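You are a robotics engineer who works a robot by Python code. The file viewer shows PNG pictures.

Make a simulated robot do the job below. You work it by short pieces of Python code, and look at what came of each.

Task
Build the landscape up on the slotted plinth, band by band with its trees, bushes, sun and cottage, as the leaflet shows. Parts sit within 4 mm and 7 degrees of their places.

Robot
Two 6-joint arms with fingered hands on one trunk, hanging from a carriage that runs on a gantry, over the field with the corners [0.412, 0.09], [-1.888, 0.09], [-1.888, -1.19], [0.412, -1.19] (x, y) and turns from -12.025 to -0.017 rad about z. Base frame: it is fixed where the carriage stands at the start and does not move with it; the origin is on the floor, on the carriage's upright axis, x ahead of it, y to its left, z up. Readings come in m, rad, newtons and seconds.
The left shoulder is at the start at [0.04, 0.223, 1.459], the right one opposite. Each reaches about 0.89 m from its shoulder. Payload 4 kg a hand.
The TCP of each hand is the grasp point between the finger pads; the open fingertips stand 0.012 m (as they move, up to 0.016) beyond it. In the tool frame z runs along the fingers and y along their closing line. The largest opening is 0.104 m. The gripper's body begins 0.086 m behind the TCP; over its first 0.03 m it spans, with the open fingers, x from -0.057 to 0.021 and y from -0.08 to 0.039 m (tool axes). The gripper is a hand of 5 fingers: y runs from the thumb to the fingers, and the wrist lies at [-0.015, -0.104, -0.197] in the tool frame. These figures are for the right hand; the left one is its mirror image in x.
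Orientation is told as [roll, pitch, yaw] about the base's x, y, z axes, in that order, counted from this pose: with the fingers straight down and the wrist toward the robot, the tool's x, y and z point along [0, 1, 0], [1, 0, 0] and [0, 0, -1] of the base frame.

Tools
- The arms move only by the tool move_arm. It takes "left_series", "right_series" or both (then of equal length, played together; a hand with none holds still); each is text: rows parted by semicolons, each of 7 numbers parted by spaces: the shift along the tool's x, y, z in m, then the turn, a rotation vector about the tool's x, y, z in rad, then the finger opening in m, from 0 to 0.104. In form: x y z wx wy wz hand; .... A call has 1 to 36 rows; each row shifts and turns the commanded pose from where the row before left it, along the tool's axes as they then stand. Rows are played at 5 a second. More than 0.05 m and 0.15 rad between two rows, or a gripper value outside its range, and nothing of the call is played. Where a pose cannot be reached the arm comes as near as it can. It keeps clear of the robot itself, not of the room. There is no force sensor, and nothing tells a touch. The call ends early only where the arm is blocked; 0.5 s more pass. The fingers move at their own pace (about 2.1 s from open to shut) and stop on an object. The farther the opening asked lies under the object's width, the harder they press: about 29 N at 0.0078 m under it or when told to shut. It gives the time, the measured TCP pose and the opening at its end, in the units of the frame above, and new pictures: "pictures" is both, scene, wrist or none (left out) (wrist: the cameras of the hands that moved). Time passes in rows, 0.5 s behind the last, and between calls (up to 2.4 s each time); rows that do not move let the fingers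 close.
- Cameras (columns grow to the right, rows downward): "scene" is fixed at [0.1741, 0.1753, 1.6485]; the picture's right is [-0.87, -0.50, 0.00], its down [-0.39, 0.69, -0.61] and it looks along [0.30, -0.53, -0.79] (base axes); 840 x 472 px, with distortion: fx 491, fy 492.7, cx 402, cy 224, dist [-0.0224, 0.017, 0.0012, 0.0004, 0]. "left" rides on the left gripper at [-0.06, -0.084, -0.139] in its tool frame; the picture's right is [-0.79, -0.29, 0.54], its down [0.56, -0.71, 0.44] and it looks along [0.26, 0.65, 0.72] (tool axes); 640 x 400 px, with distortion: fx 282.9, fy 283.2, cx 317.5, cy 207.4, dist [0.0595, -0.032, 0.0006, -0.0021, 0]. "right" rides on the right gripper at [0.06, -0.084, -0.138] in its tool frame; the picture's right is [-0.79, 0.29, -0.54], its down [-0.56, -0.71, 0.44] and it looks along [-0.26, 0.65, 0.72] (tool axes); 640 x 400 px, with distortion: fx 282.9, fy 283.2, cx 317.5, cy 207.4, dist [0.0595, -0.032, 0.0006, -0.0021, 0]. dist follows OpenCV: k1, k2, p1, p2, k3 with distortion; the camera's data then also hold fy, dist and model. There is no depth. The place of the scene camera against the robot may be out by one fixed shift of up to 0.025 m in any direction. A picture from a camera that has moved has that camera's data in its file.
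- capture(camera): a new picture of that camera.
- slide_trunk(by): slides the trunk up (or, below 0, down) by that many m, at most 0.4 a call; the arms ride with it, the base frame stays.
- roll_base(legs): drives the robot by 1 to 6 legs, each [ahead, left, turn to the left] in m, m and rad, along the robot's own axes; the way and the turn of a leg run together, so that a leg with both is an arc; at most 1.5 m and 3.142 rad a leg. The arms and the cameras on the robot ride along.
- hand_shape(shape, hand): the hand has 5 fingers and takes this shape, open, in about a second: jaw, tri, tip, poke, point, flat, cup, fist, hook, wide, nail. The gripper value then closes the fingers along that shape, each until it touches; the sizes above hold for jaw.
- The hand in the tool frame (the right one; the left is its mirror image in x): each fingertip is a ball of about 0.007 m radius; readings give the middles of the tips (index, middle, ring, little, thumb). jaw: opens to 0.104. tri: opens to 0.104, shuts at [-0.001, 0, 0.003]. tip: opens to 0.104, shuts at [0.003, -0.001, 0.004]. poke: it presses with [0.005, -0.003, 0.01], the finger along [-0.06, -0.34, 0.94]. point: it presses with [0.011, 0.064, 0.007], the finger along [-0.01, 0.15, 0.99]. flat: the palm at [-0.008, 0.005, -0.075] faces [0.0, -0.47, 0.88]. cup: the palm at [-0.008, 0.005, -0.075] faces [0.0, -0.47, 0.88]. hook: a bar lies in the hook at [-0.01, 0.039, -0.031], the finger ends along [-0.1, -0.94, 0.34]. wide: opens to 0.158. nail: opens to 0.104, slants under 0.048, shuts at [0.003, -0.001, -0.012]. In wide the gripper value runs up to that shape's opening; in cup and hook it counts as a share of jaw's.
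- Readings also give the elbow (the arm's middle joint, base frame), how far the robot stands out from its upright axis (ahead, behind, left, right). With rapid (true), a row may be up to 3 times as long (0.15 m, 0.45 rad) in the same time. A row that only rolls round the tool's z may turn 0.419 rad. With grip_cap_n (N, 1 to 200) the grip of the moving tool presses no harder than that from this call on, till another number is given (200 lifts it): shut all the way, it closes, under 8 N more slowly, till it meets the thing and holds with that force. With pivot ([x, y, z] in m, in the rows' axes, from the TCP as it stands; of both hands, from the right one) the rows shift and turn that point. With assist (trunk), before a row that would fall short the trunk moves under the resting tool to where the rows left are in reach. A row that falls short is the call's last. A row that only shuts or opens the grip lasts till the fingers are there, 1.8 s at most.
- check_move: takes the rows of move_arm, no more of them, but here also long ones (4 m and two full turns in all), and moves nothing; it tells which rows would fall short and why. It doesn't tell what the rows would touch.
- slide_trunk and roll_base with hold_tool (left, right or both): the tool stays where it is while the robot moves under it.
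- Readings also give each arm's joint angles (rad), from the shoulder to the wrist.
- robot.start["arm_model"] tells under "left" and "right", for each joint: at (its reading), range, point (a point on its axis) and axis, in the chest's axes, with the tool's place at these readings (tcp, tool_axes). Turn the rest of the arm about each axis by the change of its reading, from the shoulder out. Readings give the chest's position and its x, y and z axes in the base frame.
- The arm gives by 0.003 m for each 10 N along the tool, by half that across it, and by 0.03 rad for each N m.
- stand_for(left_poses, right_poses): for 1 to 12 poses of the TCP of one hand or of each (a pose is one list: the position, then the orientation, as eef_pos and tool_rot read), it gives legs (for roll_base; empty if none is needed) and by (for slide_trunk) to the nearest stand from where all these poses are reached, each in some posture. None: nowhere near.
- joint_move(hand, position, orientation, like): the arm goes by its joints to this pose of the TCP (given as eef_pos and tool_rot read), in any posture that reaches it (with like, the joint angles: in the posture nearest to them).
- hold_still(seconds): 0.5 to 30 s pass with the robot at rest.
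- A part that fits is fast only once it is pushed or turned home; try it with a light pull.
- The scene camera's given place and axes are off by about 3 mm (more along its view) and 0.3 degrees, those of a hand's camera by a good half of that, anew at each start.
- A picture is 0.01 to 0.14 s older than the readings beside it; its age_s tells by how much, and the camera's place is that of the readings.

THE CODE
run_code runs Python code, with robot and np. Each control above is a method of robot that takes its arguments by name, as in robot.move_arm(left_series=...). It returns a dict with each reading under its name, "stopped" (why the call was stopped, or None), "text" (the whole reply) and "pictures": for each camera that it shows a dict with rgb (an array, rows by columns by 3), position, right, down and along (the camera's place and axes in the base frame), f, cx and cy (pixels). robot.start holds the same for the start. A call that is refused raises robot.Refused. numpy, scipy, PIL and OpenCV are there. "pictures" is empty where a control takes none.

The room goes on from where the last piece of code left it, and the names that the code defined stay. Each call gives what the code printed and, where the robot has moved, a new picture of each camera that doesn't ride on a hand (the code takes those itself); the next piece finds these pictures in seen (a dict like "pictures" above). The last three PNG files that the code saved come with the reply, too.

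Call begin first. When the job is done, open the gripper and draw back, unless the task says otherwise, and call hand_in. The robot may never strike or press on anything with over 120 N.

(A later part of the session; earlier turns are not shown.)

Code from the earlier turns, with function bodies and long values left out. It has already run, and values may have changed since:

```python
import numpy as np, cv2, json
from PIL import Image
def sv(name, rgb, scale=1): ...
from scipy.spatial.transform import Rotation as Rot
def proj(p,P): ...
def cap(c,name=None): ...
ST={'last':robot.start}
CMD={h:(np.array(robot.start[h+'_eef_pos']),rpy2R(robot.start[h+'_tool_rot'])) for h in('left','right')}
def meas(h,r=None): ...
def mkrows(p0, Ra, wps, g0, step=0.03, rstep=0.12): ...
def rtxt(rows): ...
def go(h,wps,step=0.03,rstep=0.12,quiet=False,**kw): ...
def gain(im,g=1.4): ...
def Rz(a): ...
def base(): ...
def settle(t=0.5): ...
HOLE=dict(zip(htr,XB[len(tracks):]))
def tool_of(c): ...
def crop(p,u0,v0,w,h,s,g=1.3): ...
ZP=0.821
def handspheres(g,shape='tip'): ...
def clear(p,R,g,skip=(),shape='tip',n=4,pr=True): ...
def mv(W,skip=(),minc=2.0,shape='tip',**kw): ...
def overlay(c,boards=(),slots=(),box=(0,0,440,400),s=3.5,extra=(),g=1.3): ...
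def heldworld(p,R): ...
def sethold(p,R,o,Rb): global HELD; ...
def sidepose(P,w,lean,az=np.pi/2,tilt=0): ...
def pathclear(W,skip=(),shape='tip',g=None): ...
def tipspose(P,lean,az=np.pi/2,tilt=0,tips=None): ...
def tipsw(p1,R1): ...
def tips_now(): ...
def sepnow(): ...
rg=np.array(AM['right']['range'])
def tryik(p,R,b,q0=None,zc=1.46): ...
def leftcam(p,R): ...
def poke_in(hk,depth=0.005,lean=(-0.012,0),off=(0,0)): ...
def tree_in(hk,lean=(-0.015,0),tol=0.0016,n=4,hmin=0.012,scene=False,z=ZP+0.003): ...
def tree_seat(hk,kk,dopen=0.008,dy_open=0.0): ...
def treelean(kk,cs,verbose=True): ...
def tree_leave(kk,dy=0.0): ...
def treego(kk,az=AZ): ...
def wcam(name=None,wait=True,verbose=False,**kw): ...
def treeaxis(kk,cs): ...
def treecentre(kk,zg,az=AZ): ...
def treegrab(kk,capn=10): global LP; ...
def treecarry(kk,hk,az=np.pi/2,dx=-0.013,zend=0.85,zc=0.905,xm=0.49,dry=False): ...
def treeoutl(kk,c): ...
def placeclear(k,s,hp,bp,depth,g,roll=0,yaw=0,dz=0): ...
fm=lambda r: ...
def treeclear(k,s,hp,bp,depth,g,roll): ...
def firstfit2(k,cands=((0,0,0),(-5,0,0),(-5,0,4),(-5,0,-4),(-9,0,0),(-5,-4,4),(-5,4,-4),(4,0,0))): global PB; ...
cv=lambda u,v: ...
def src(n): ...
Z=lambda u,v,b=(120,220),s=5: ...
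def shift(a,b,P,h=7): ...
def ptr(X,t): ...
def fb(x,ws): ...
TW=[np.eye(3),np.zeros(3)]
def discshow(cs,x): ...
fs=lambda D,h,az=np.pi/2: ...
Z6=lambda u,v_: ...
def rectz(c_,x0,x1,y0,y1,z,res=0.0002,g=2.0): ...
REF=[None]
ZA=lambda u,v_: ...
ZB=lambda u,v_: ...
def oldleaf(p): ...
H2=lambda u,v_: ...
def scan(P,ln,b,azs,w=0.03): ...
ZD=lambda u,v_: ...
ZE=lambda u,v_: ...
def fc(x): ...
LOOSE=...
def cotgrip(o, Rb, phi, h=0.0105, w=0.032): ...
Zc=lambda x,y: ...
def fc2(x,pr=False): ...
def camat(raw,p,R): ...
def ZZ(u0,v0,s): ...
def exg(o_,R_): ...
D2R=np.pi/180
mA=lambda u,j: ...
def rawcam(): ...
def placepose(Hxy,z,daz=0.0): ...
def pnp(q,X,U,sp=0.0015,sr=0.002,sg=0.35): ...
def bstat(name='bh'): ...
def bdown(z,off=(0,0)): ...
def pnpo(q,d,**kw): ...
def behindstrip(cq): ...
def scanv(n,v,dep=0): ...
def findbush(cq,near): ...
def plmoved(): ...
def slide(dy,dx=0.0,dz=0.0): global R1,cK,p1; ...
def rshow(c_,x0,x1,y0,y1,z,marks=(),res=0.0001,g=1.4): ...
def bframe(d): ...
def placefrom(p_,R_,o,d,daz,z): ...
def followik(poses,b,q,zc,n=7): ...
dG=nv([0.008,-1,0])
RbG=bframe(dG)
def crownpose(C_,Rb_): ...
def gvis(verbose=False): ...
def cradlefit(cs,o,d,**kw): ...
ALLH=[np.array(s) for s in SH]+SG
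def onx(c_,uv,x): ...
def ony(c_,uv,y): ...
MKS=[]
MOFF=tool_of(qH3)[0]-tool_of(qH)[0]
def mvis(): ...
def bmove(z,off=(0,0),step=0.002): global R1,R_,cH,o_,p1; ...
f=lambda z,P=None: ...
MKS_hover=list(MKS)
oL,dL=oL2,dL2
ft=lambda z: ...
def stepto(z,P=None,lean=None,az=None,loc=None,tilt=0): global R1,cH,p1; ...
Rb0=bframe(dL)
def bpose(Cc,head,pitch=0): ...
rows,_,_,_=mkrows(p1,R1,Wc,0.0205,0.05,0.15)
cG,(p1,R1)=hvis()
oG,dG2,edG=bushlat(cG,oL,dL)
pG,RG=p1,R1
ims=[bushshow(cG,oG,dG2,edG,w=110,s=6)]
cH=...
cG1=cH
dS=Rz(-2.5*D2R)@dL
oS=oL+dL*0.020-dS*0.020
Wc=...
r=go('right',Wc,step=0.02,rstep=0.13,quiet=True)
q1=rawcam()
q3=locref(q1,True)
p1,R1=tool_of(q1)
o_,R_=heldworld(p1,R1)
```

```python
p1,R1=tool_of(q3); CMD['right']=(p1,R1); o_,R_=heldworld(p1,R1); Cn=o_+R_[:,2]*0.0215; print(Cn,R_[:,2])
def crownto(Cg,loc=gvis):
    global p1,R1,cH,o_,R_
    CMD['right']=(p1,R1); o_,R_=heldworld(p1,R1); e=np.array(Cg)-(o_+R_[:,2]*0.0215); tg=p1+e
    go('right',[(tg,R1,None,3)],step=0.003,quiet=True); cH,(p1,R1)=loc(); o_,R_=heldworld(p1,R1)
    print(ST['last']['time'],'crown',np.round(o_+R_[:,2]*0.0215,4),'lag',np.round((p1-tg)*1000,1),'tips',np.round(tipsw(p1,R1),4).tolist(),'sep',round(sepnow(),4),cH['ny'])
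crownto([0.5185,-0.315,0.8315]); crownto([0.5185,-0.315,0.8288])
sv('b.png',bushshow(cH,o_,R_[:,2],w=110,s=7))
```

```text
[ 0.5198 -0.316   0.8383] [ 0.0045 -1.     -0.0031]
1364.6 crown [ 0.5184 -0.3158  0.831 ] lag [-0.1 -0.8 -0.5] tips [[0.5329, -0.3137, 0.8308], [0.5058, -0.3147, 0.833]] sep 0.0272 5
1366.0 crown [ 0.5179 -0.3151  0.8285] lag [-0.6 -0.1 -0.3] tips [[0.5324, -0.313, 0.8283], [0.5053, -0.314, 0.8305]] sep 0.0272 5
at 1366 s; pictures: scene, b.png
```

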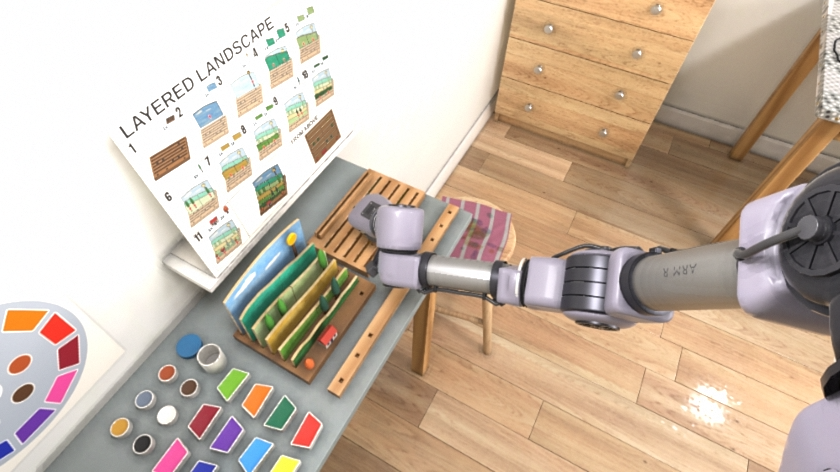

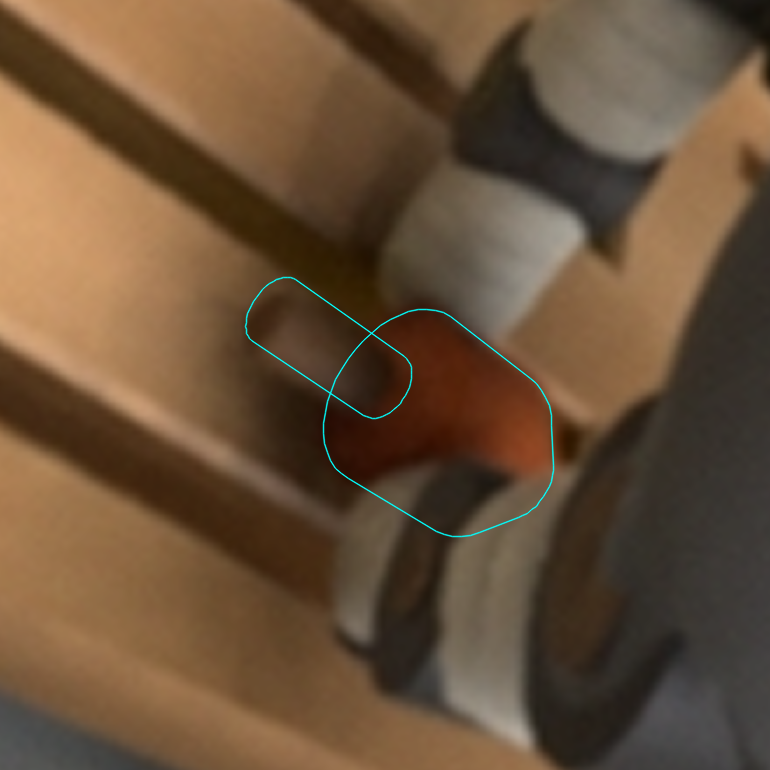

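```python
crownto([0.5180,-0.315,0.8281])
CMD['right']=(p1,R1); oR,dR=o_.copy(),R_[:,2].copy()
go('right',[(None,None,0.015,2),(p1+[0,0,0.0008],None,0.023,3)],quiet=True); cR0,_=gvis(); print(sepnow())
go('right',[(p1+[0,0,0.008],None,None,3),(p1+[0,0,0.022],None,None,3)],quiet=True); cR1,(p1,R1)=gvis(True); CMD['right']=(p1,R1)
settle(1.5); cR2,_=gvis()
sv('c.png',np.hstack([bushshow(c_,oR,dR,w=90,s=6) for c_ in (cR0,cR1,cR2)]))
```

```text
1367.2 crown [ 0.5163 -0.3148  0.8293] lag [-1.7  0.2  1.2] tips [[0.5308, -0.3127, 0.8291], [0.5037, -0.3137, 0.8313]] sep 0.0272 6
0.03900564061773631
locref 5 [0.98, 0.97, 0.98, 0.99, 0.99] corr [ 0.5  0.5 -0.4  1.1 -1.2 -2.6] rms 0.16
at 1374 s; pictures: scene, c.png
```

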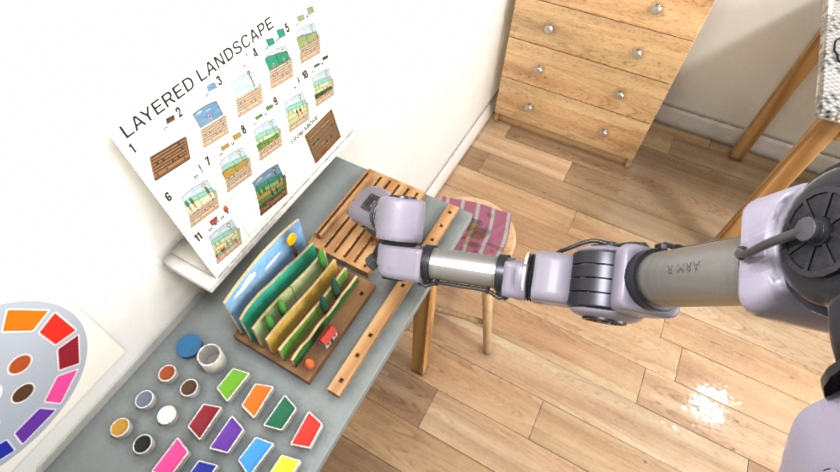

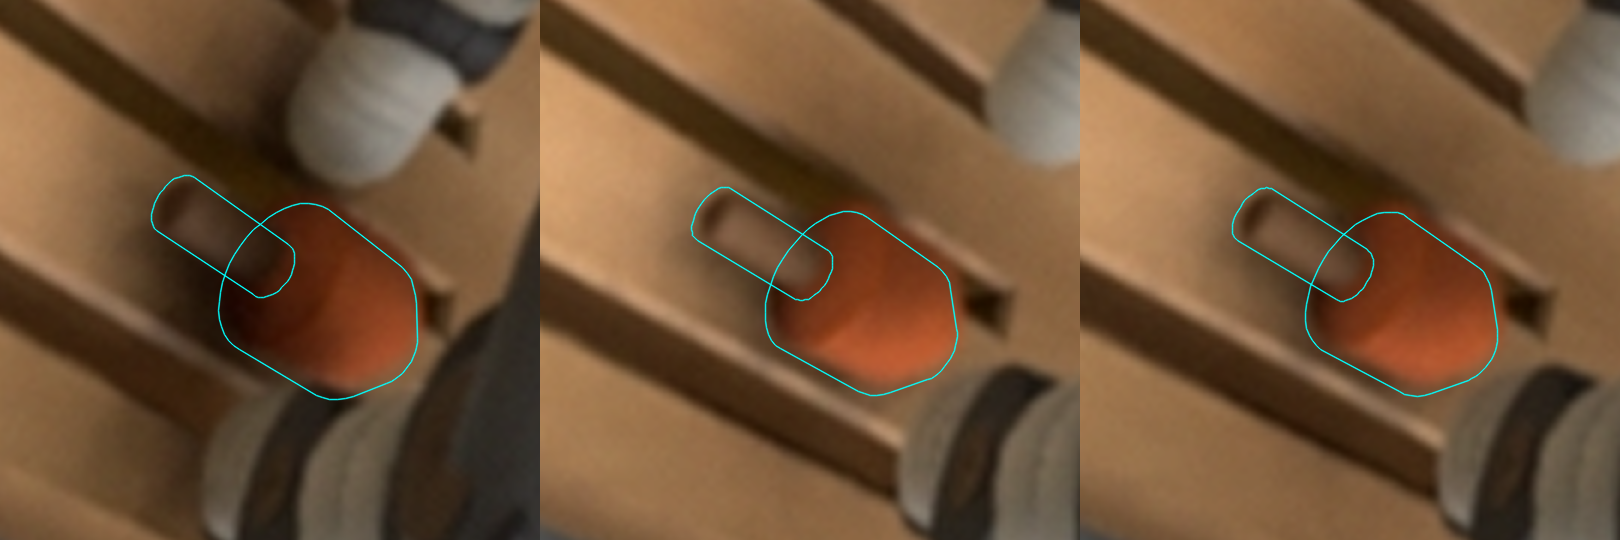

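```python
LOOSE['bush1']=(oR,dR)
mv([sidepose((0.515,-0.315,0.858),0.0154,0,az=0)],step=0.015,quiet=True); cR3,(p1,R1)=gvis(True); CMD['right']=(p1,R1)
mv([sidepose((0.518,-0.318,0.850),0.0154,-37*D2R,az=0)],step=0.015,quiet=True); cR4,(p1,R1)=gvis(True); CMD['right']=(p1,R1)
for c_ in (cR3,cR4): print(holepos(c_,[*HOLE['b2'][:2],ZP]), HOLE['b2'])
oR,dR,ccR,edR=bushfit([cR2,cR3,cR4],oR,dR,sd=0.03,masks=[tipmask(c_) for c_ in (cR2,cR3,cR4)],extra=lambda o,d:[(o[2]+d[2]*0.0215-0.8287)/0.0005,d[2]/0.01])
print(oR+dR*0.0215)
sv('a.png',np.hstack([bushshow(c_,oR,dR,e_,w=90,s=6) for c_,e_ in zip(ccR,edR)]))
Image.fromarray(gain(cR4['rgb'],1.3)).resize((1280,800)).save('b.png')
```

```text
path clearance (14.3, 'bush1', 'thumb0')
locref 5 [0.97, 0.98, 0.99, 0.99, 0.99] corr [-1.1  0.8 -0.1  0.2 -1.4 -1.4] rms 0.12
path clearance (12.6, 'bush1', 'thumb0')
locref 7 [0.99, 1.0, 0.99, 1.0, 1.0, 1.0, 1.0] corr [-2.   1.2 -0.3 -3.2 -0.2  0.9] rms 0.14
None [ 0.4778 -0.192   0.8207]
(array([ 0.4773, -0.191 ,  0.821 ]), 0.8100013136863708) [ 0.4778 -0.192   0.8207]
bushfit o [ 0.5164 -0.2937  0.8291] d [ 0.0536 -0.9986 -0.0018] cam [-0.4  0.1  0.2 -0.3  0.1  0.   0.2 -0.2 -0.3] n [(36, 10), (37, 20), (27, 27)] rms [0.85, 0.84, 0.59]
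[ 0.5176 -0.3152  0.8291]
at 1378 s; pictures: scene, a.png, b.png
```

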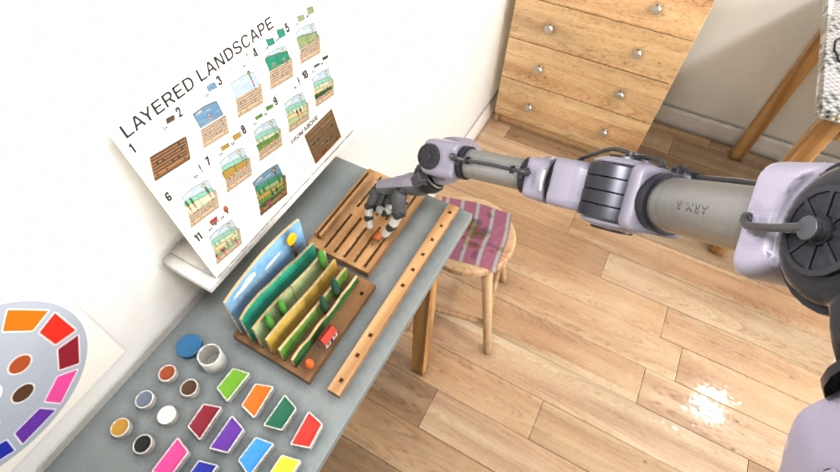

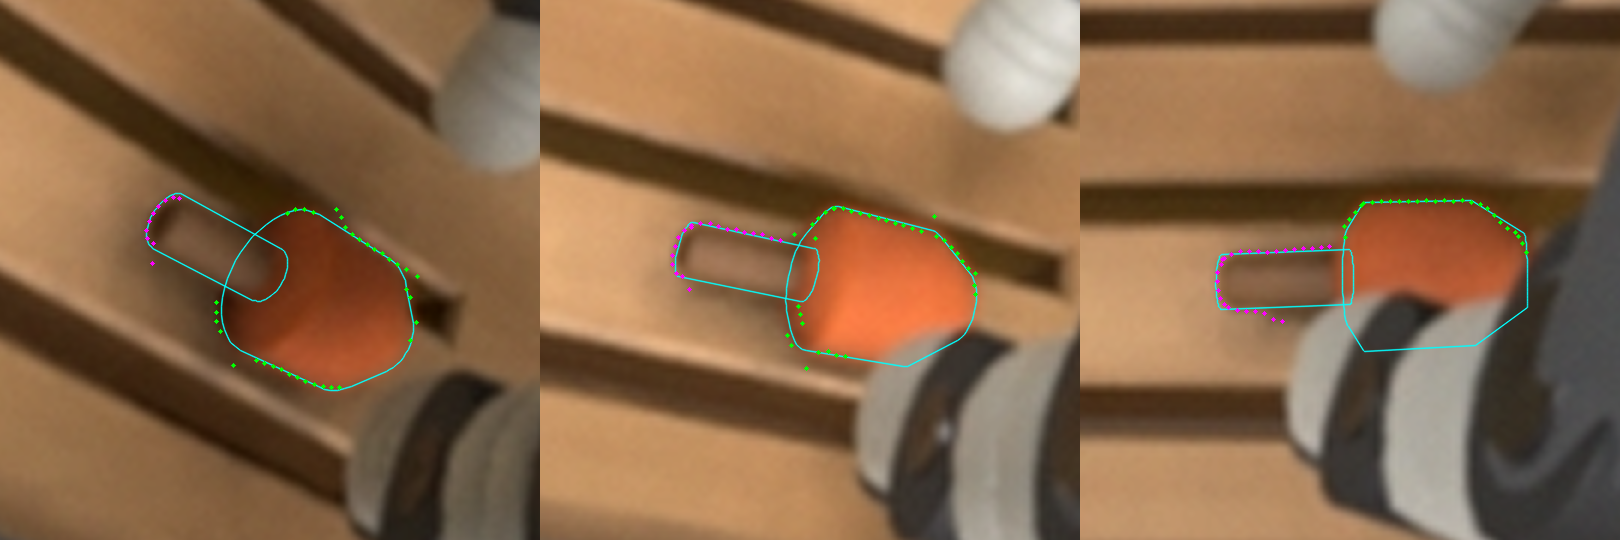

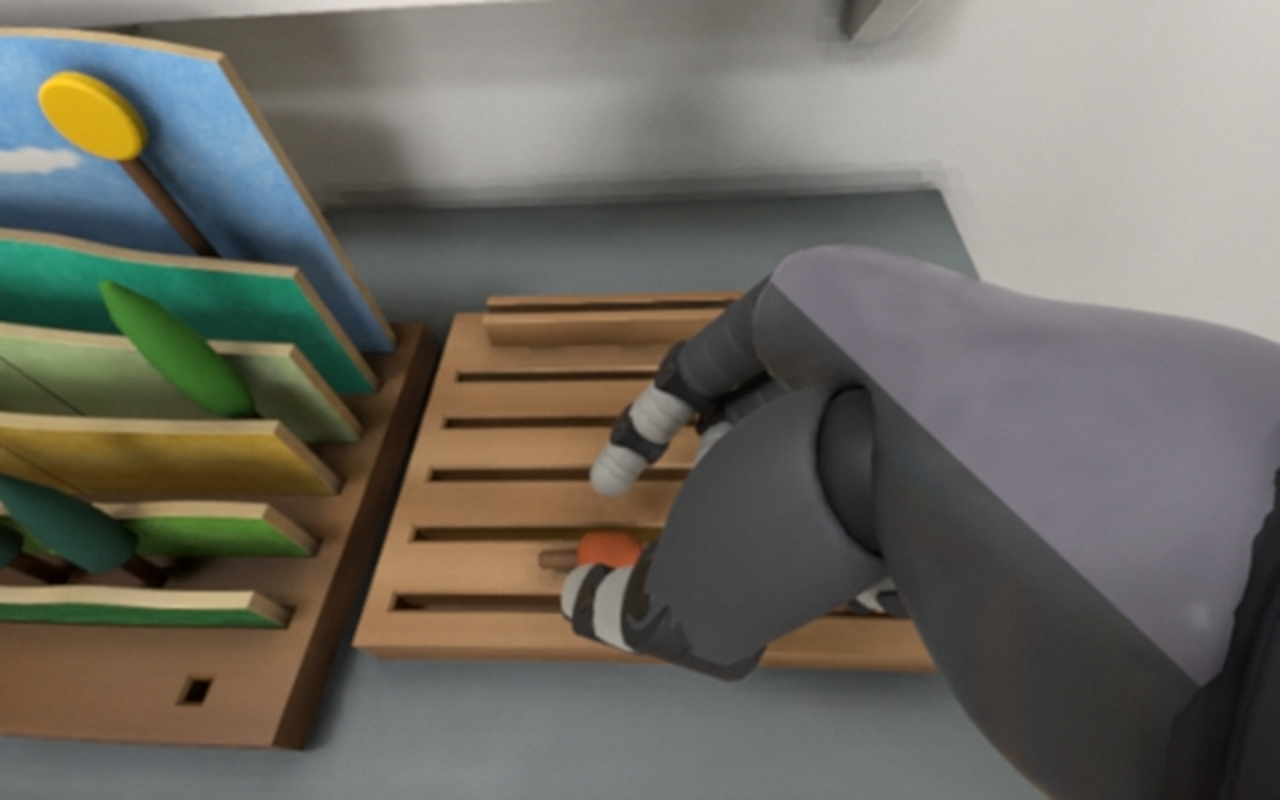

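```python
LOOSE['bush1']=(oR,dR); AZ=np.arctan2(dR[1],dR[0])+np.pi/2; LNp=-37*D2R; Pp=oR+dR*0.0205
pk,Rk=sidepose([Pp[0],Pp[1],0.829],0.0154,LNp,az=AZ,tilt=2*D2R)
ph2,Rh2=placefrom(pk,Rk,oR,dR,-5,ZP+0.013)
print(tryik(pk,Rk,base(),np.array(ST['last']['right_joint angles']),zc=1.4016), ph2, Rh2[:,2])
Wv=[sidepose((0.475,-0.29,0.862),.014,-15*D2R,az=25*D2R), sidepose((0.465,-0.27,0.865),.014,12*D2R,az=60*D2R), sidepose((0.468,-0.215,0.866),.014,20*D2R,az=85*D2R), sidepose((0.468,-0.195,0.866),.014,35*D2R,az=85*D2R)]
VW=[]
for w_ in Wv:
    mv([w_],step=0.02,quiet=True); q=rawcam(); q['position']=q['position']+[0,0.0012,0]; o=loch(q,ALLH,verbose=False); o=loch(o,ALLH,sp=0.002)
    print(' cam',o['position'],'b2',holepos(o,[*HOLE['b2'][:2],ZP])); VW.append((q,o))
sv('a.png',np.vstack([np.hstack([gain(VW[i+j][1]['rgb'],1.3) for j in (0,1)]) for i in (0,2)]))
```

```text
(array([ 0.33,  0.73,  0.  ,  0.66,  1.49, -0.81, -0.22]), np.float64(0.0), 0.62) [ 0.4771 -0.1924  0.859 ] [ 0.7986 -0.0451 -0.6001]
path clearance (9.5, 'bush1', 'index0')
loch 2 res [ 0. -0. -0.  0.] tool shift [ 0. -0. -0.]
 cam [ 0.398  -0.2841  1.0145] b2 (array([ 0.4783, -0.1919,  0.821 ]), 0.8720295429229736)
path clearance (33.8, 'rack', 'index0')
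loch 4 res [-0.2 -0.2  0.2  0.2  0.1  0.  -0.2 -0. ] tool shift [ 0.1 -0.  -0.1]
 cam [ 0.3417 -0.2769  0.9842] b2 (array([ 0.478 , -0.1916,  0.821 ]), 0.9203354716300964)
path clearance (31.6, 'dgR', 'index0')
loch 4 res [ 0.1 -0.1 -0.  -0.2 -0.1  0.3  0.  -0. ] tool shift [ 0.1  0.  -0.1]
 cam [ 0.3443 -0.2718  0.9708] b2 (array([ 0.478 , -0.1918,  0.821 ]), 0.9203279614448547)
path clearance (32.4, 'dgR', 'index0')
loch 4 res [ 0.1 -0.  -0.  -0.2 -0.1  0.3  0.  -0. ] tool shift [ 0.1  0.  -0.1]
 cam [ 0.3218 -0.2504  0.9375] b2 (array([ 0.4776, -0.1918,  0.821 ]), 0.9374929070472717)
at 1385 s; pictures: scene, a.png
```

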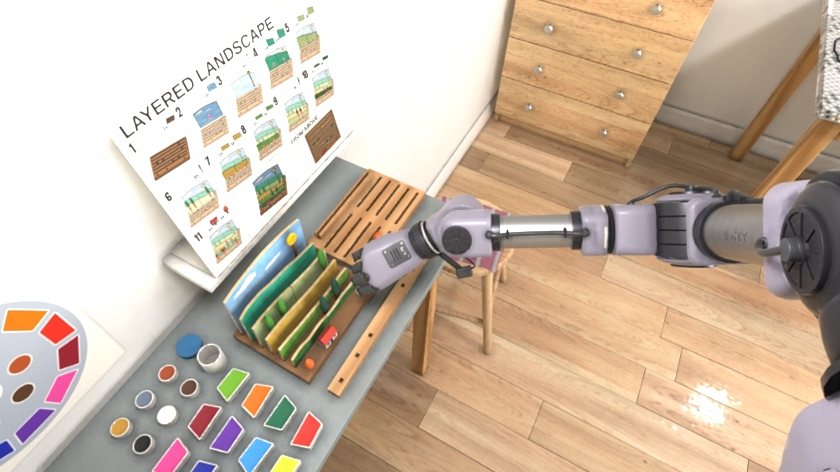

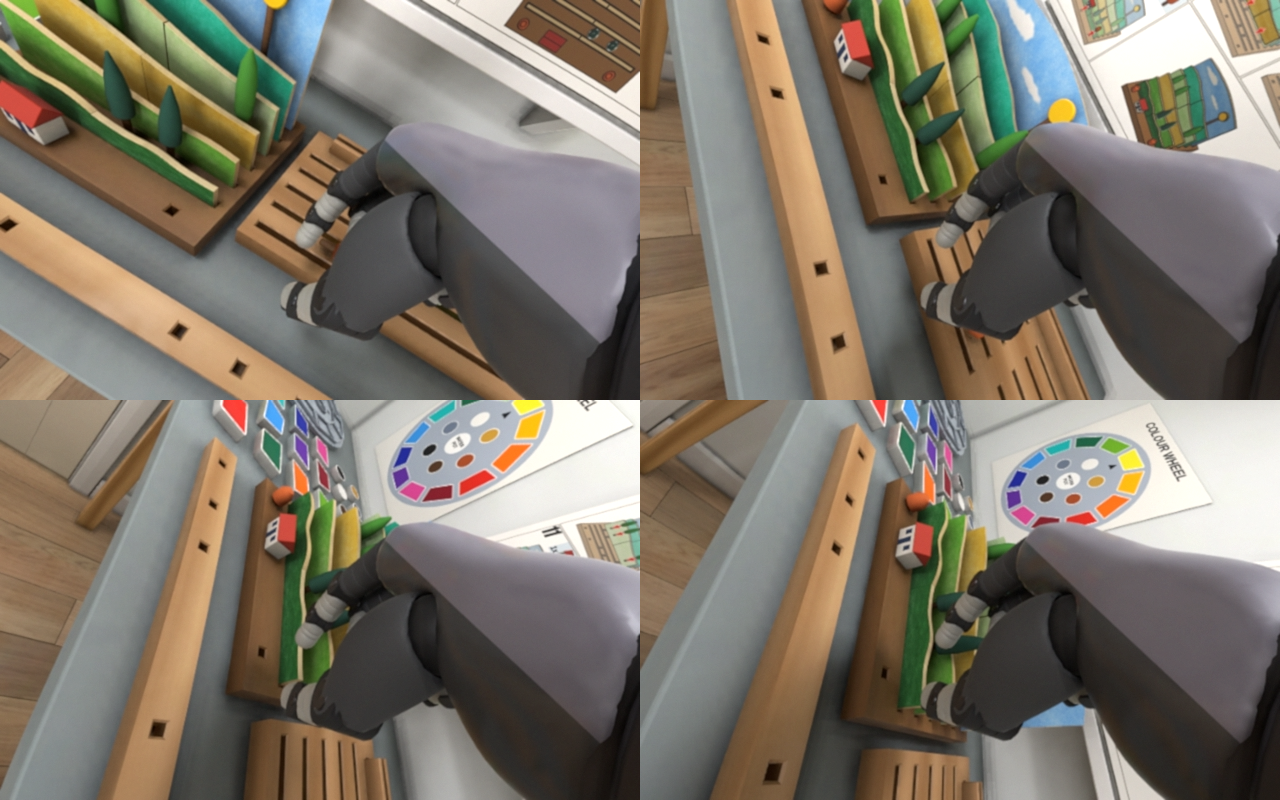

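```python
HOLE['b2']=np.array([0.4779,-0.1918,0.8207]); Hc=HOLE['b2'].copy()
go('right',[(None,None,0.016,2)],quiet=True)
mv([(ph2+[-0.008,0,0.008],Rh2),(ph2,Rh2)],step=0.012,quiet=True)
MKS[:]=MKS_hover
q=rawcam(); print('raw',tool_of(q)[0]-ph2, q['position'])
q_=dict(q); q_['position']=q['position']+MOFF*0.7; o1=locmk(q_,True); print('mk',tool_of(o1)[0]-ph2)
for X in ALLH+[np.array([*Hc[:2],ZP])]: print(X,holepos(o1,X))
sq=lambda h,a=0.0038:np.array([[h[0]+i*a,h[1]+j*a,h[2]] for i,j in ((-1,-1),(1,-1),(1,1),(-1,1),(-1,-1))])
sv('a.png',overlay(o1,box=(140,20,260,380),s=3,extra=[sq(h) for h in ALLH[:4]]+[sq([*Hc[:2],ZP])]))
u=proj(o1,np.array([*Hc[:2],ZP]))[0]; sv('b.png',overlay(o1,box=(int(u[0])-25,int(u[1])-25,50,50),s=16,extra=[sq([*Hc[:2],ZP])],g=2))
```

```text
path clearance (17.8, 'dgR', 'index0')
raw [-0.0004 -0.0011  0.0003] [ 0.3156 -0.2469  0.8776]
locmk 11 rms 0.11 shift [1.1 0.7 0.5]
mk [0.0006 0.0004 0.0017]
[ 0.4181 -0.0334  0.817 ] None
[ 0.4184 -0.0852  0.817 ] (array([ 0.4183, -0.0857,  0.817 ]), 0.9095372557640076)
[ 0.4189 -0.1293  0.817 ] (array([ 0.4186, -0.1295,  0.817 ]), 0.8768439292907715)
[ 0.42   -0.2489  0.817 ] None
[ 0.4203 -0.2907  0.817 ] None
[ 0.4207 -0.3328  0.817 ] None
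[ 0.4779 -0.1918  0.821 ] (array([ 0.4774, -0.1922,  0.821 ]), 0.9211253523826599)
at 1388 s; pictures: scene, a.png, b.png
```

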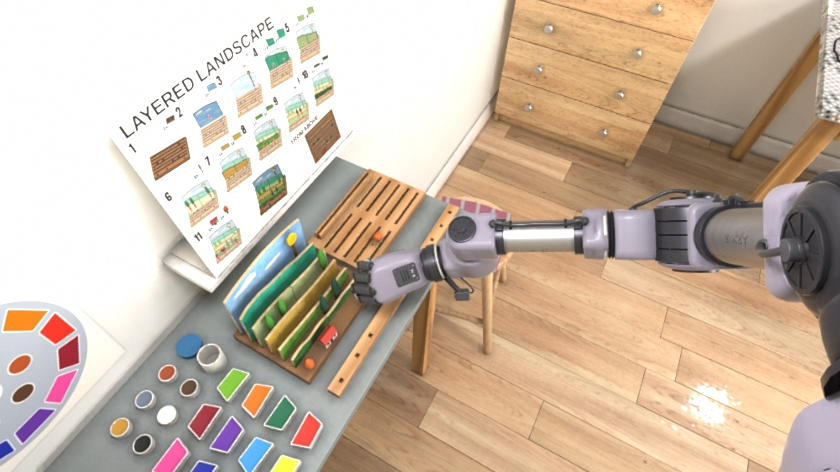

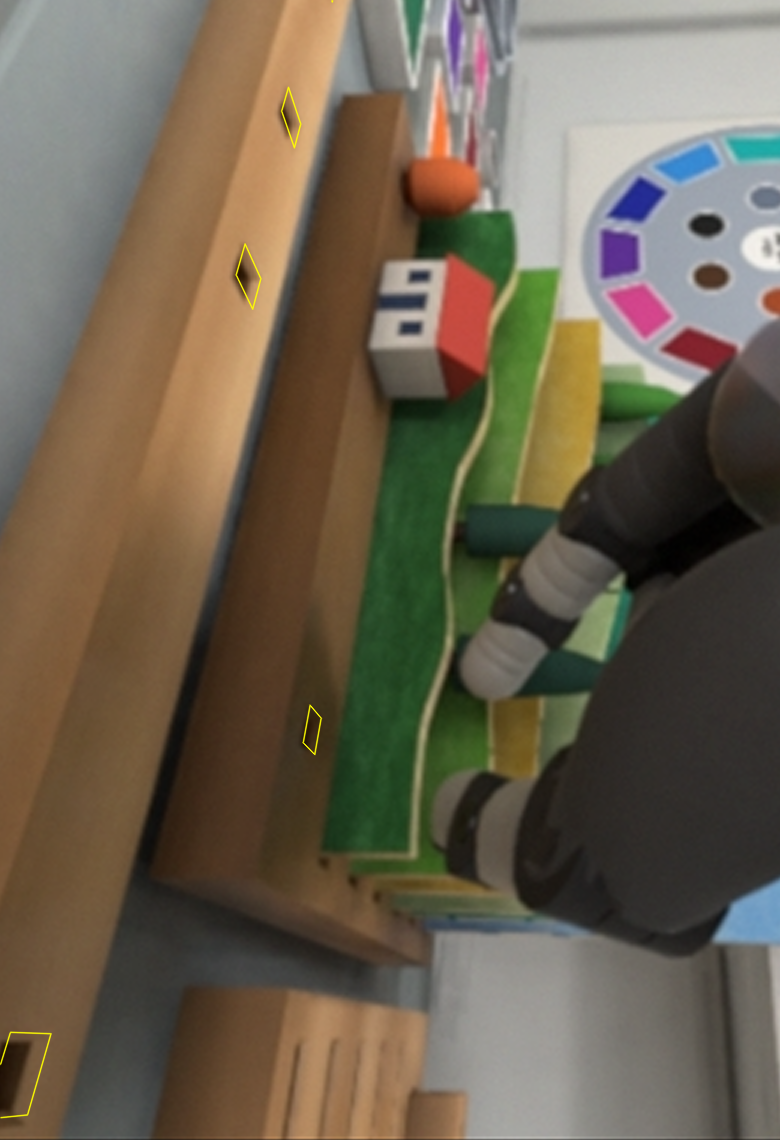

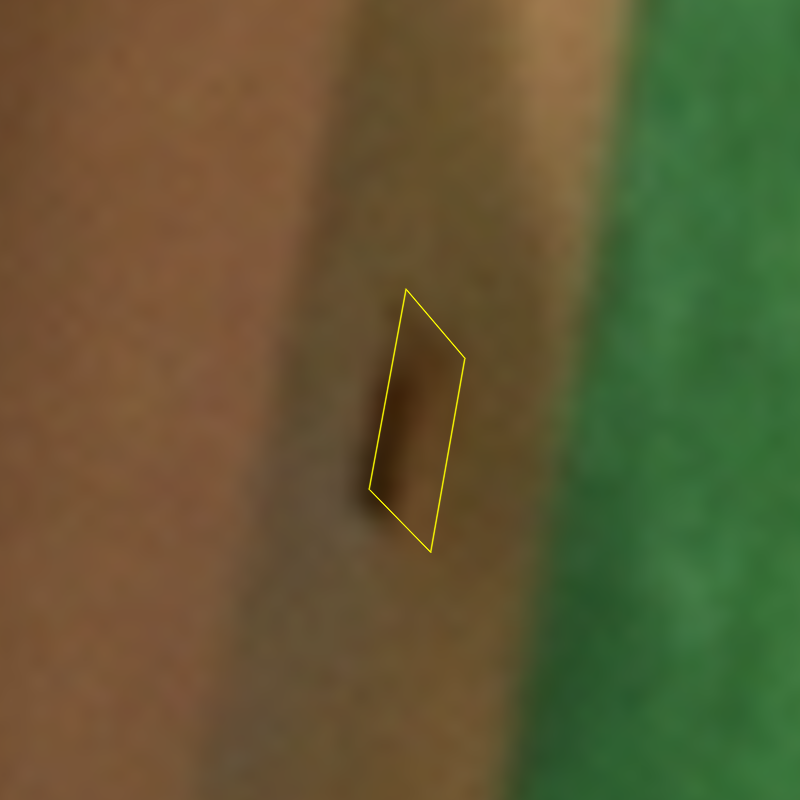

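```python
ims=[]
for X in ALLH[1:4]:
    u=proj(o1,X)[0]; ims.append(overlay(o1,box=(int(u[0])-20,int(u[1])-20,40,40),s=12,extra=[sq(X)],g=1.6)); print(u)
sv('c.png',np.hstack(ims))
o2=loch(o1,ALLH+[np.array([*Hc[:2],ZP])]); print(tool_of(o2)[0]-ph2)
print(holepos(o1,ALLH[3],sr=0.0025,h=0.006))
cHov=o1
```

```text
[236.6699  58.7726]
[222.4875 111.7915]
[145.8759 377.5828]
loch 3 res [-0.  -0.2 -0.   0.3  0.  -0.1] tool shift [0.2 0.3 0.1]
[0.0008 0.0007 0.0018]
(array([ 0.4195, -0.2487,  0.817 ]), 0.8346021175384521)
at 1388 s; pictures: c.png
```

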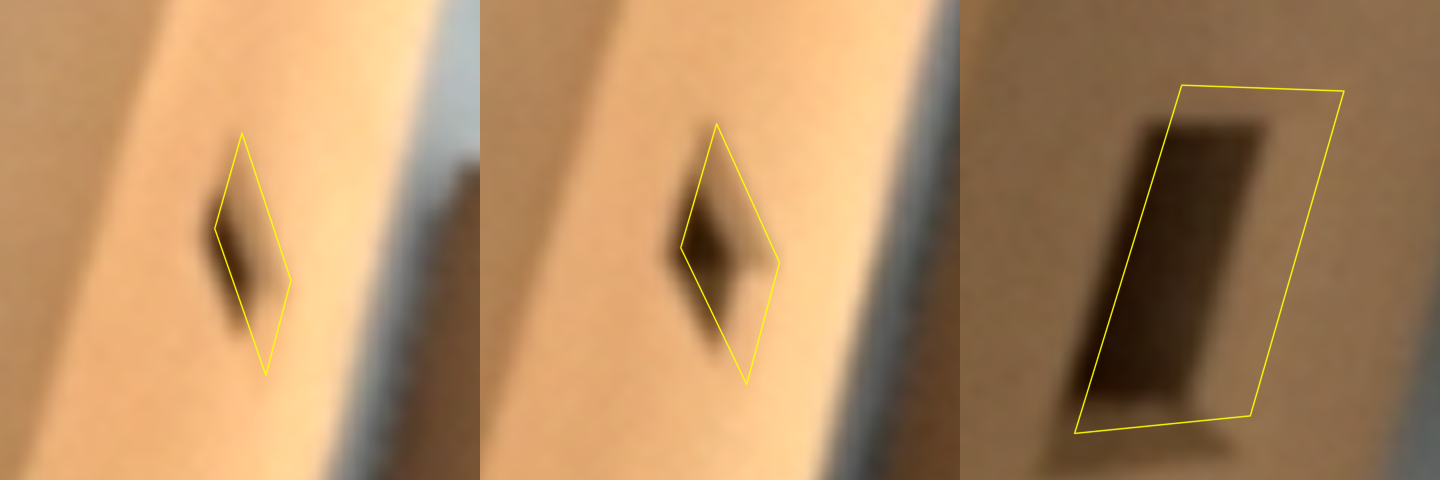

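```python
Hc=np.array([0.4776,-0.1920,0.8207]); MKS_hover=list(MKS)
setmk(cHov,[m[0] for m in MKS_hover]); print(len(MKS))
Wback=[(ph2+[-0.012,-0.045,0.010],Rh2),Wv[1],Wv[0],sidepose((0.505,-0.312,0.858),0.0154,-33*D2R,az=AZ)]
mv(Wback,step=0.02,quiet=True)
go('right',[(None,None,0.026,3),(None,None,0.021,4)],quiet=True); T=tips_now(); print(T[[0,4]],sepnow())
TI=2.5*D2R
mv([tipspose([Pp[0],Pp[1],0.843],LNp,az=AZ,tilt=TI,tips=T)],step=0.008,quiet=True)
cH,(p1,R1)=gvis(True); stepto(0.838,loc=gvis,tilt=TI); stepto(0.835,loc=gvis,tilt=TI)
o2,d2,ed2=bushlat(cH,oR,dR)
sv('a.png',bushshow(cH,oR,dR,w=110,s=7))
```

```text
13
path clearance (13.4, 'bush1', 'index0')
[[ 0.0071  0.0176  0.0043]
 [ 0.0004 -0.0197  0.0033]] 0.03791015695034775
path clearance (7.4, 'bush1', 'index0')
locref 7 [0.99, 0.99, 0.99, 1.0, 1.0, 0.99, 1.0] corr [-3.4  1.   0.4 -3.1 -0.6  0.8] rms 0.1
z 0.838 lag [0.1 0.2 0.5] tips [[0.5366, -0.313, 0.8377], [0.5005, -0.315, 0.8391]] defl [[0.0, 0.0, 0.0], [0.0, 0.0, 0.0]] n 7
z 0.835 lag [-0.3 -0.1  0.4] tips [[0.5361, -0.3133, 0.8346], [0.5, -0.3153, 0.836]] defl [[0.0, 0.0, 0.0], [0.0, 0.0, 0.0]] n 7
bushlat [ 0.1 -0.1] 0.1 n 33 27
at 1400 s; pictures: scene, a.png
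```

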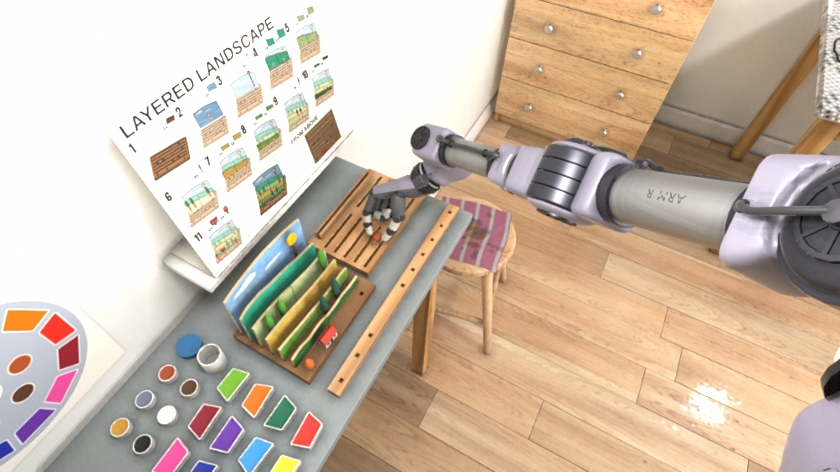

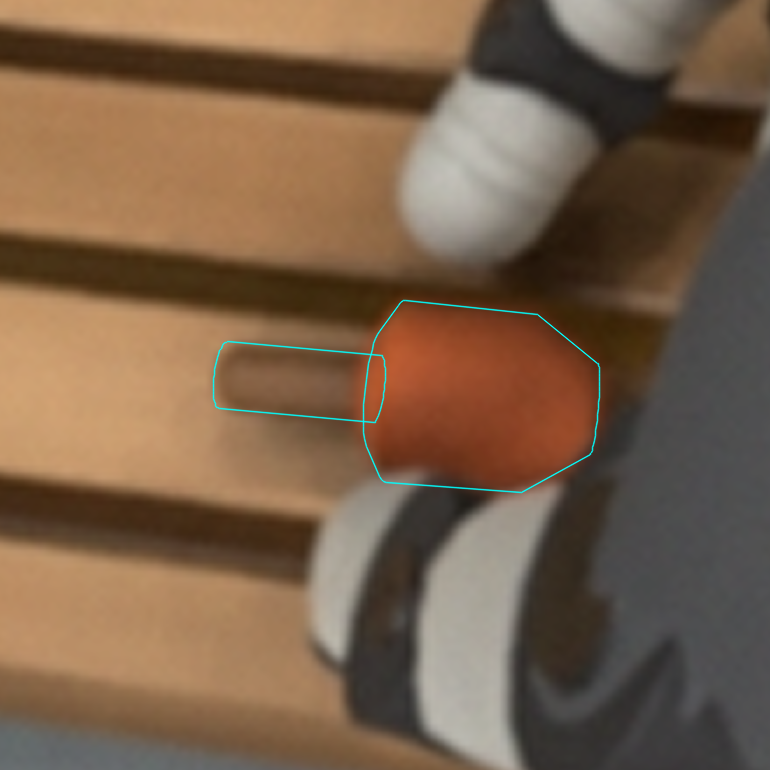

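```python
Pp=oR+dR*0.0215; T=tips_now(); print(T[[0,4]],Pp)
for z in (0.832,0.8305,0.8295): stepto(z,loc=gvis,tilt=TI)
o2,d2,ed2=bushlat(cH,oR,dR)
sv('b.png',bushshow(cH,oR,dR,w=110,s=7))
```

```text
[[ 0.0071  0.0176  0.0043]
 [ 0.0006 -0.018   0.0035]] [ 0.5176 -0.3152  0.8291]
z 0.832 lag [-0.5  0.7  0.4] tips [[0.5352, -0.3135, 0.8317], [0.4991, -0.3155, 0.8331]] defl [[0.0, 0.0, 0.0], [0.0, 0.0, 0.0]] n 7
z 0.8305 lag [-0.3  1.8  1.1] tips [[0.5353, -0.3124, 0.8309], [0.4992, -0.3143, 0.8323]] defl [[0.0, 0.0, 0.0], [0.0, 0.0, 0.0]] n 7
z 0.8295 lag [-0.4  1.9  1. ] tips [[0.5353, -0.3124, 0.8298], [0.4991, -0.3143, 0.8312]] defl [[0.0, 0.0, 0.0], [0.0, 0.0, 0.0]] n 7
bushlat [0. 0.] -0.8 n 39 28
at 1405 s; pictures: scene, b.png
```

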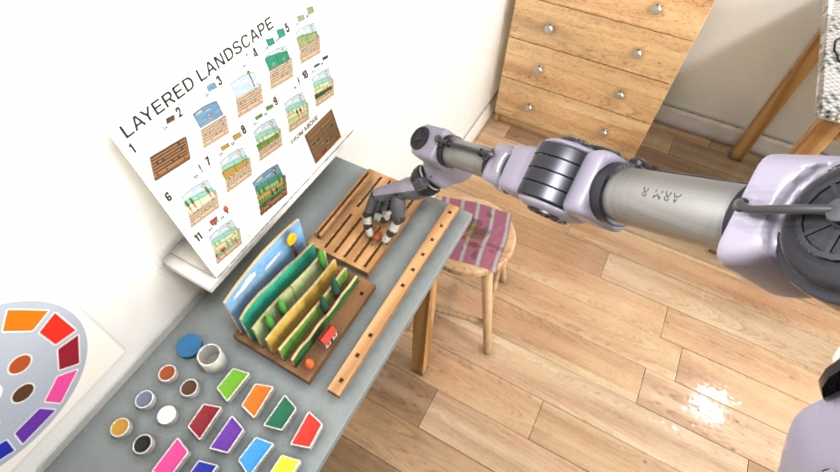

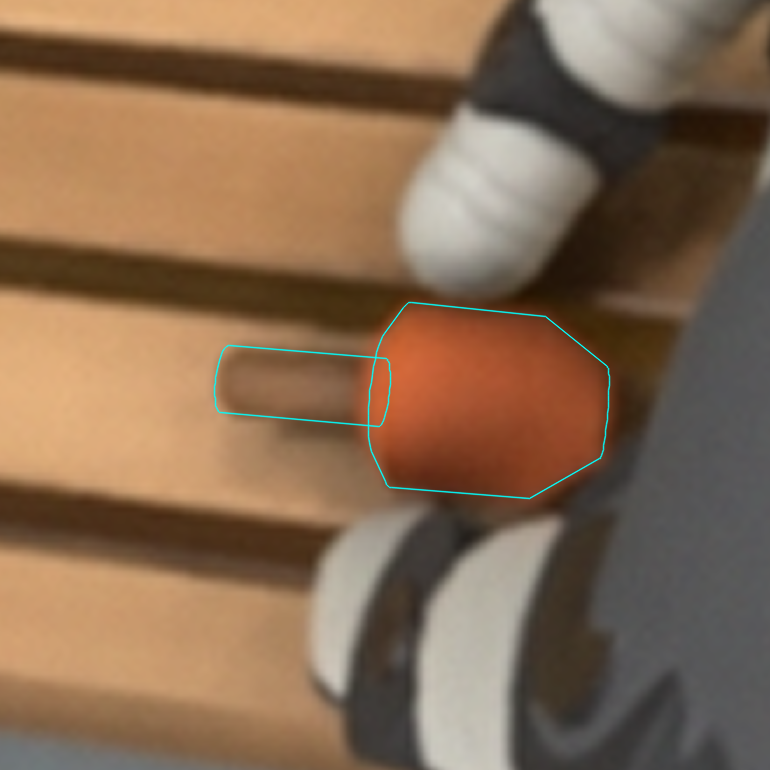

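```python
S_,r_,N_=handspheres(0.021); Pw=p1+S_@R1.T; dz=Pw[:,2]-r_-ZP
for n_ in sorted(set(N_)):
    i=[j for j,x in enumerate(N_) if x==n_]; j=i[int(np.argmin(dz[i]))]
    if dz[j]<0.02: print(n_,round(dz[j]*1000,1),np.round(Pw[j],3))
print(ST['last']['right_joint angles'],ST['last']['chest position'],meas('right')[0]-p1, np.degrees(Rot.from_matrix(meas('right')[1]@R1.T).as_rotvec()))
pg,Rg=tipspose([Pp[0],Pp[1],0.8295],LNp,az=AZ,tilt=TI,tips=T); print(np.degrees(Rot.from_matrix(R1@Rg.T).as_rotvec()))
print(tips_now())
c=cap('scene'); u=proj(c,Pp)[0]; sv('c.png',crop(c,int(u[0])-40,int(u[1])-60,100,90,9,1.0))
```

```text
index0 1.9 [ 0.535 -0.313  0.83 ]
index1 11.9 [ 0.544 -0.321  0.839]
little0 14.1 [ 0.509 -0.38   0.842]
little1 7.6 [ 0.529 -0.383  0.836]
little2 7.6 [ 0.529 -0.383  0.836]
middle1 15.9 [ 0.548 -0.347  0.844]
middle2 15.9 [ 0.548 -0.347  0.844]
ring0 17.9 [ 0.514 -0.362  0.845]
ring1 10.5 [ 0.541 -0.363  0.839]
ring2 10.5 [ 0.541 -0.363  0.839]
thumb0 2.1 [ 0.497 -0.315  0.831]
thumb1 18.2 [ 0.489 -0.325  0.848]
[0.476, 0.737, 0.0, 0.41, 1.6, -0.892, -0.518] [-0.1213, 0.0712, 1.4009] [ 0.0015 -0.0017 -0.0002] [-0.0425 -0.2427  0.0652]
[ 0.2403 -0.2357  0.0491]
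[[ 0.0071  0.0176  0.0043]
 [-0.01   -0.0041 -0.0467]
 [-0.026  -0.0066 -0.0548]
 [-0.0417 -0.0102 -0.062 ]
 [ 0.0006 -0.018   0.0035]]
at 1405 s; pictures: c.png
```

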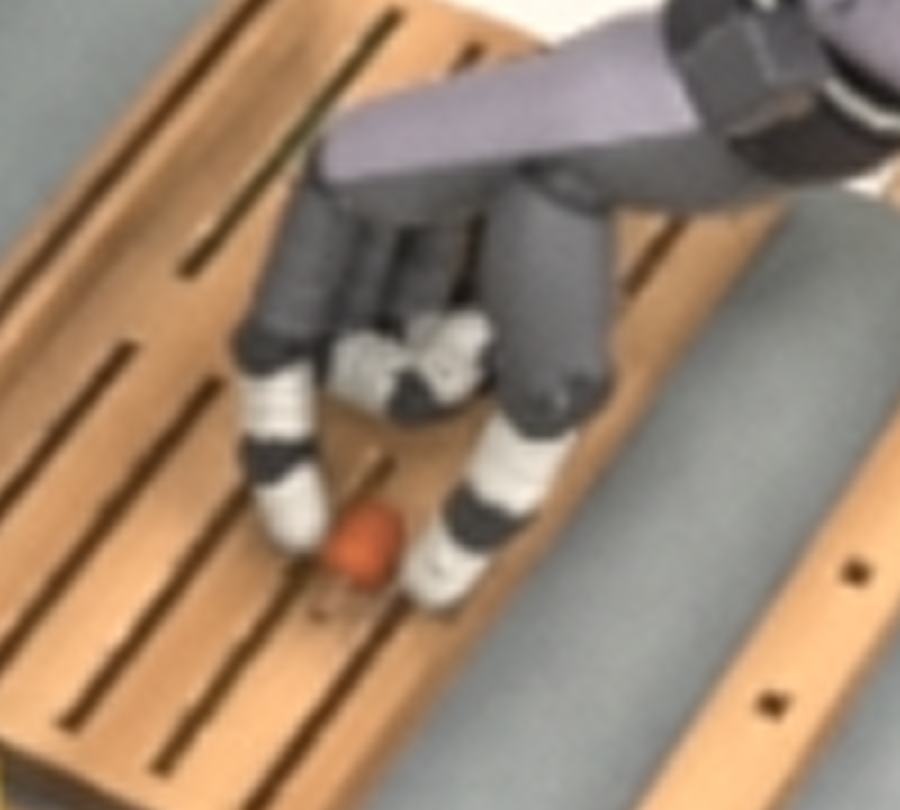

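```python
stepto(0.8294,P=Pp+[0,0.0007,0],loc=gvis,tilt=TI); print(ST['last']['right_joint angles'],ST['last']['chest position'])
o2,d2,ed2=bushlat(cH,oR,dR)
sv('a.png',bushshow(cH,oR,dR,w=110,s=7))
```

```text
z 0.8294 lag [-0.8 -0.2  1.1] tips [[0.5348, -0.3137, 0.8298], [0.4987, -0.3157, 0.8312]] defl [[0.0, 0.0, 0.0], [0.0, 0.0, 0.0]] n 7
[0.496, 0.738, 0.0, 0.379, 1.602, -0.897, -0.541] [-0.1223, 0.0713, 1.4009]
bushlat [ 0.1 -0. ] 0.1 n 43 25
at 1406 s; pictures: scene, a.png
```

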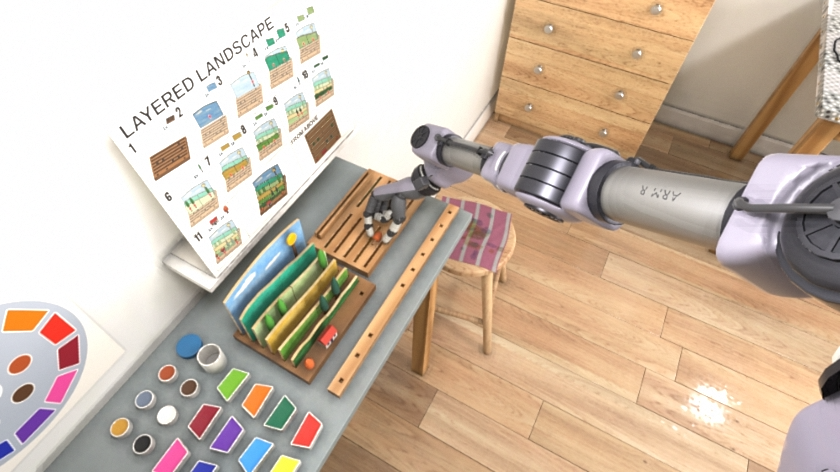

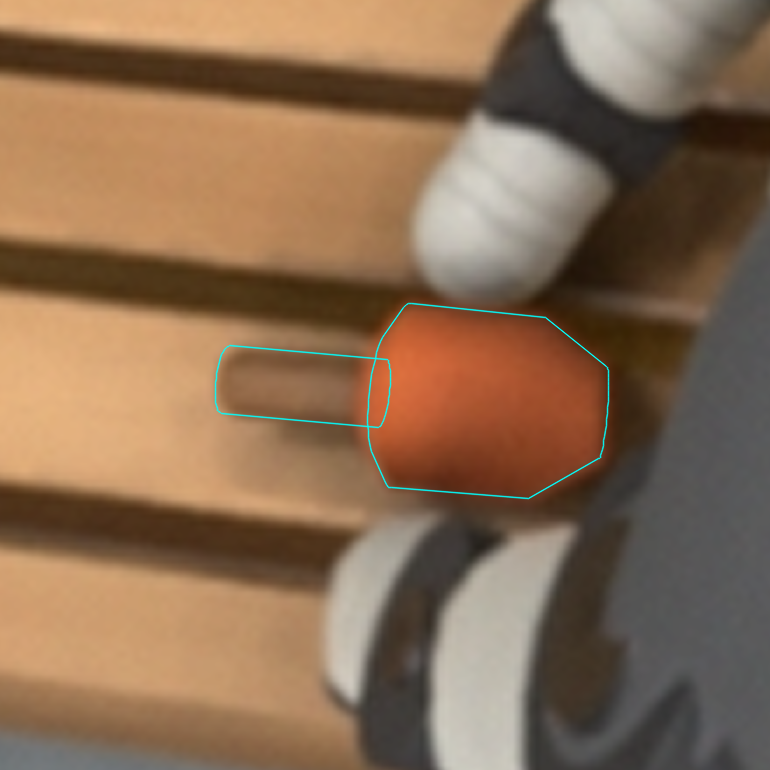

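```python
print(robot.check_move(right_series='0 0 0 0 0 0 0.021')['text'])
pe,Re=meas('right'); print(np.round(pe+tips_now()@Re.T,4))
print(rg)
```

```text
every row is in reach
right fingertips at the last pose, as now bent (base frame): [[0.532, -0.318, 0.83], [0.51, -0.36, 0.863], [0.505, -0.377, 0.861], [0.5, -0.393, 0.857], [0.497, -0.32, 0.831]]
[[ 0.536  -0.3154  0.8312]
 [ 0.5139 -0.3575  0.8644]
 [ 0.5092 -0.3748  0.8617]
 [ 0.5035 -0.3912  0.8587]
 [ 0.4999 -0.3174  0.8324]]
[[-1.1519  2.9671]
 [-0.4014  2.5656]
 [ 0.      0.    ]
 [ 0.0349  2.5133]
 [-2.8623  2.8623]
 [-2.0071  2.0071]
 [-3.002   3.002 ]]
at 1406 s; pictures: scene
```

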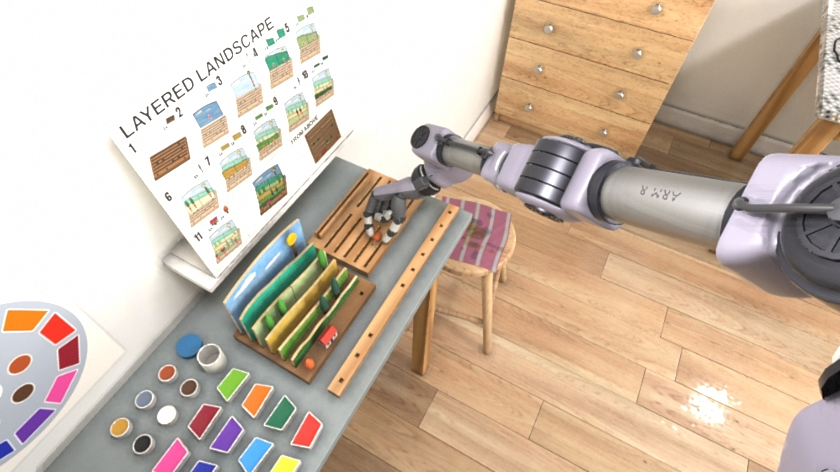

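```python
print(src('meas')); print(TW)
Cm=np.array([[0.532, -0.318, 0.83], [0.51, -0.36, 0.863], [0.505, -0.377, 0.861], [0.5, -0.393, 0.857], [0.497, -0.32, 0.831]])
print(((Cm@TW[0].T+TW[1])-(pe+tips_now()@Re.T)).mean(0))
```

```text
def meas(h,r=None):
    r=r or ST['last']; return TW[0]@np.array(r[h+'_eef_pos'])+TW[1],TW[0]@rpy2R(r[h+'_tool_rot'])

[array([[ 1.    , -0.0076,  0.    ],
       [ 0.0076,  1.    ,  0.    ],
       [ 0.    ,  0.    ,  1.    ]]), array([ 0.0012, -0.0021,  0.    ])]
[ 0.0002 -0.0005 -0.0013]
at 1406 s; pictures: none, as the robot has not moved
```

```python
stepto(0.8295,P=Pp+[0,0.0003,0],loc=gvis,tilt=TI); print(ST['last']['right_joint angles'],ST['last']['chest position'])
o2,d2,ed2=bushlat(cH,oR,dR)
```

```text
z 0.8295 lag [-0.5  1.5  0.1] tips [[0.5351, -0.3124, 0.8289], [0.499, -0.3143, 0.8303]] defl [[0.0, 0.0, 0.0], [0.0, 0.0, 0.0]] n 7
[0.476, 0.737, 0.0, 0.408, 1.6, -0.892, -0.52] [-0.1223, 0.0713, 1.4005]
bushlat [ 0. -0.] -0.2 n 40 25
at 1407 s; pictures: scene
```

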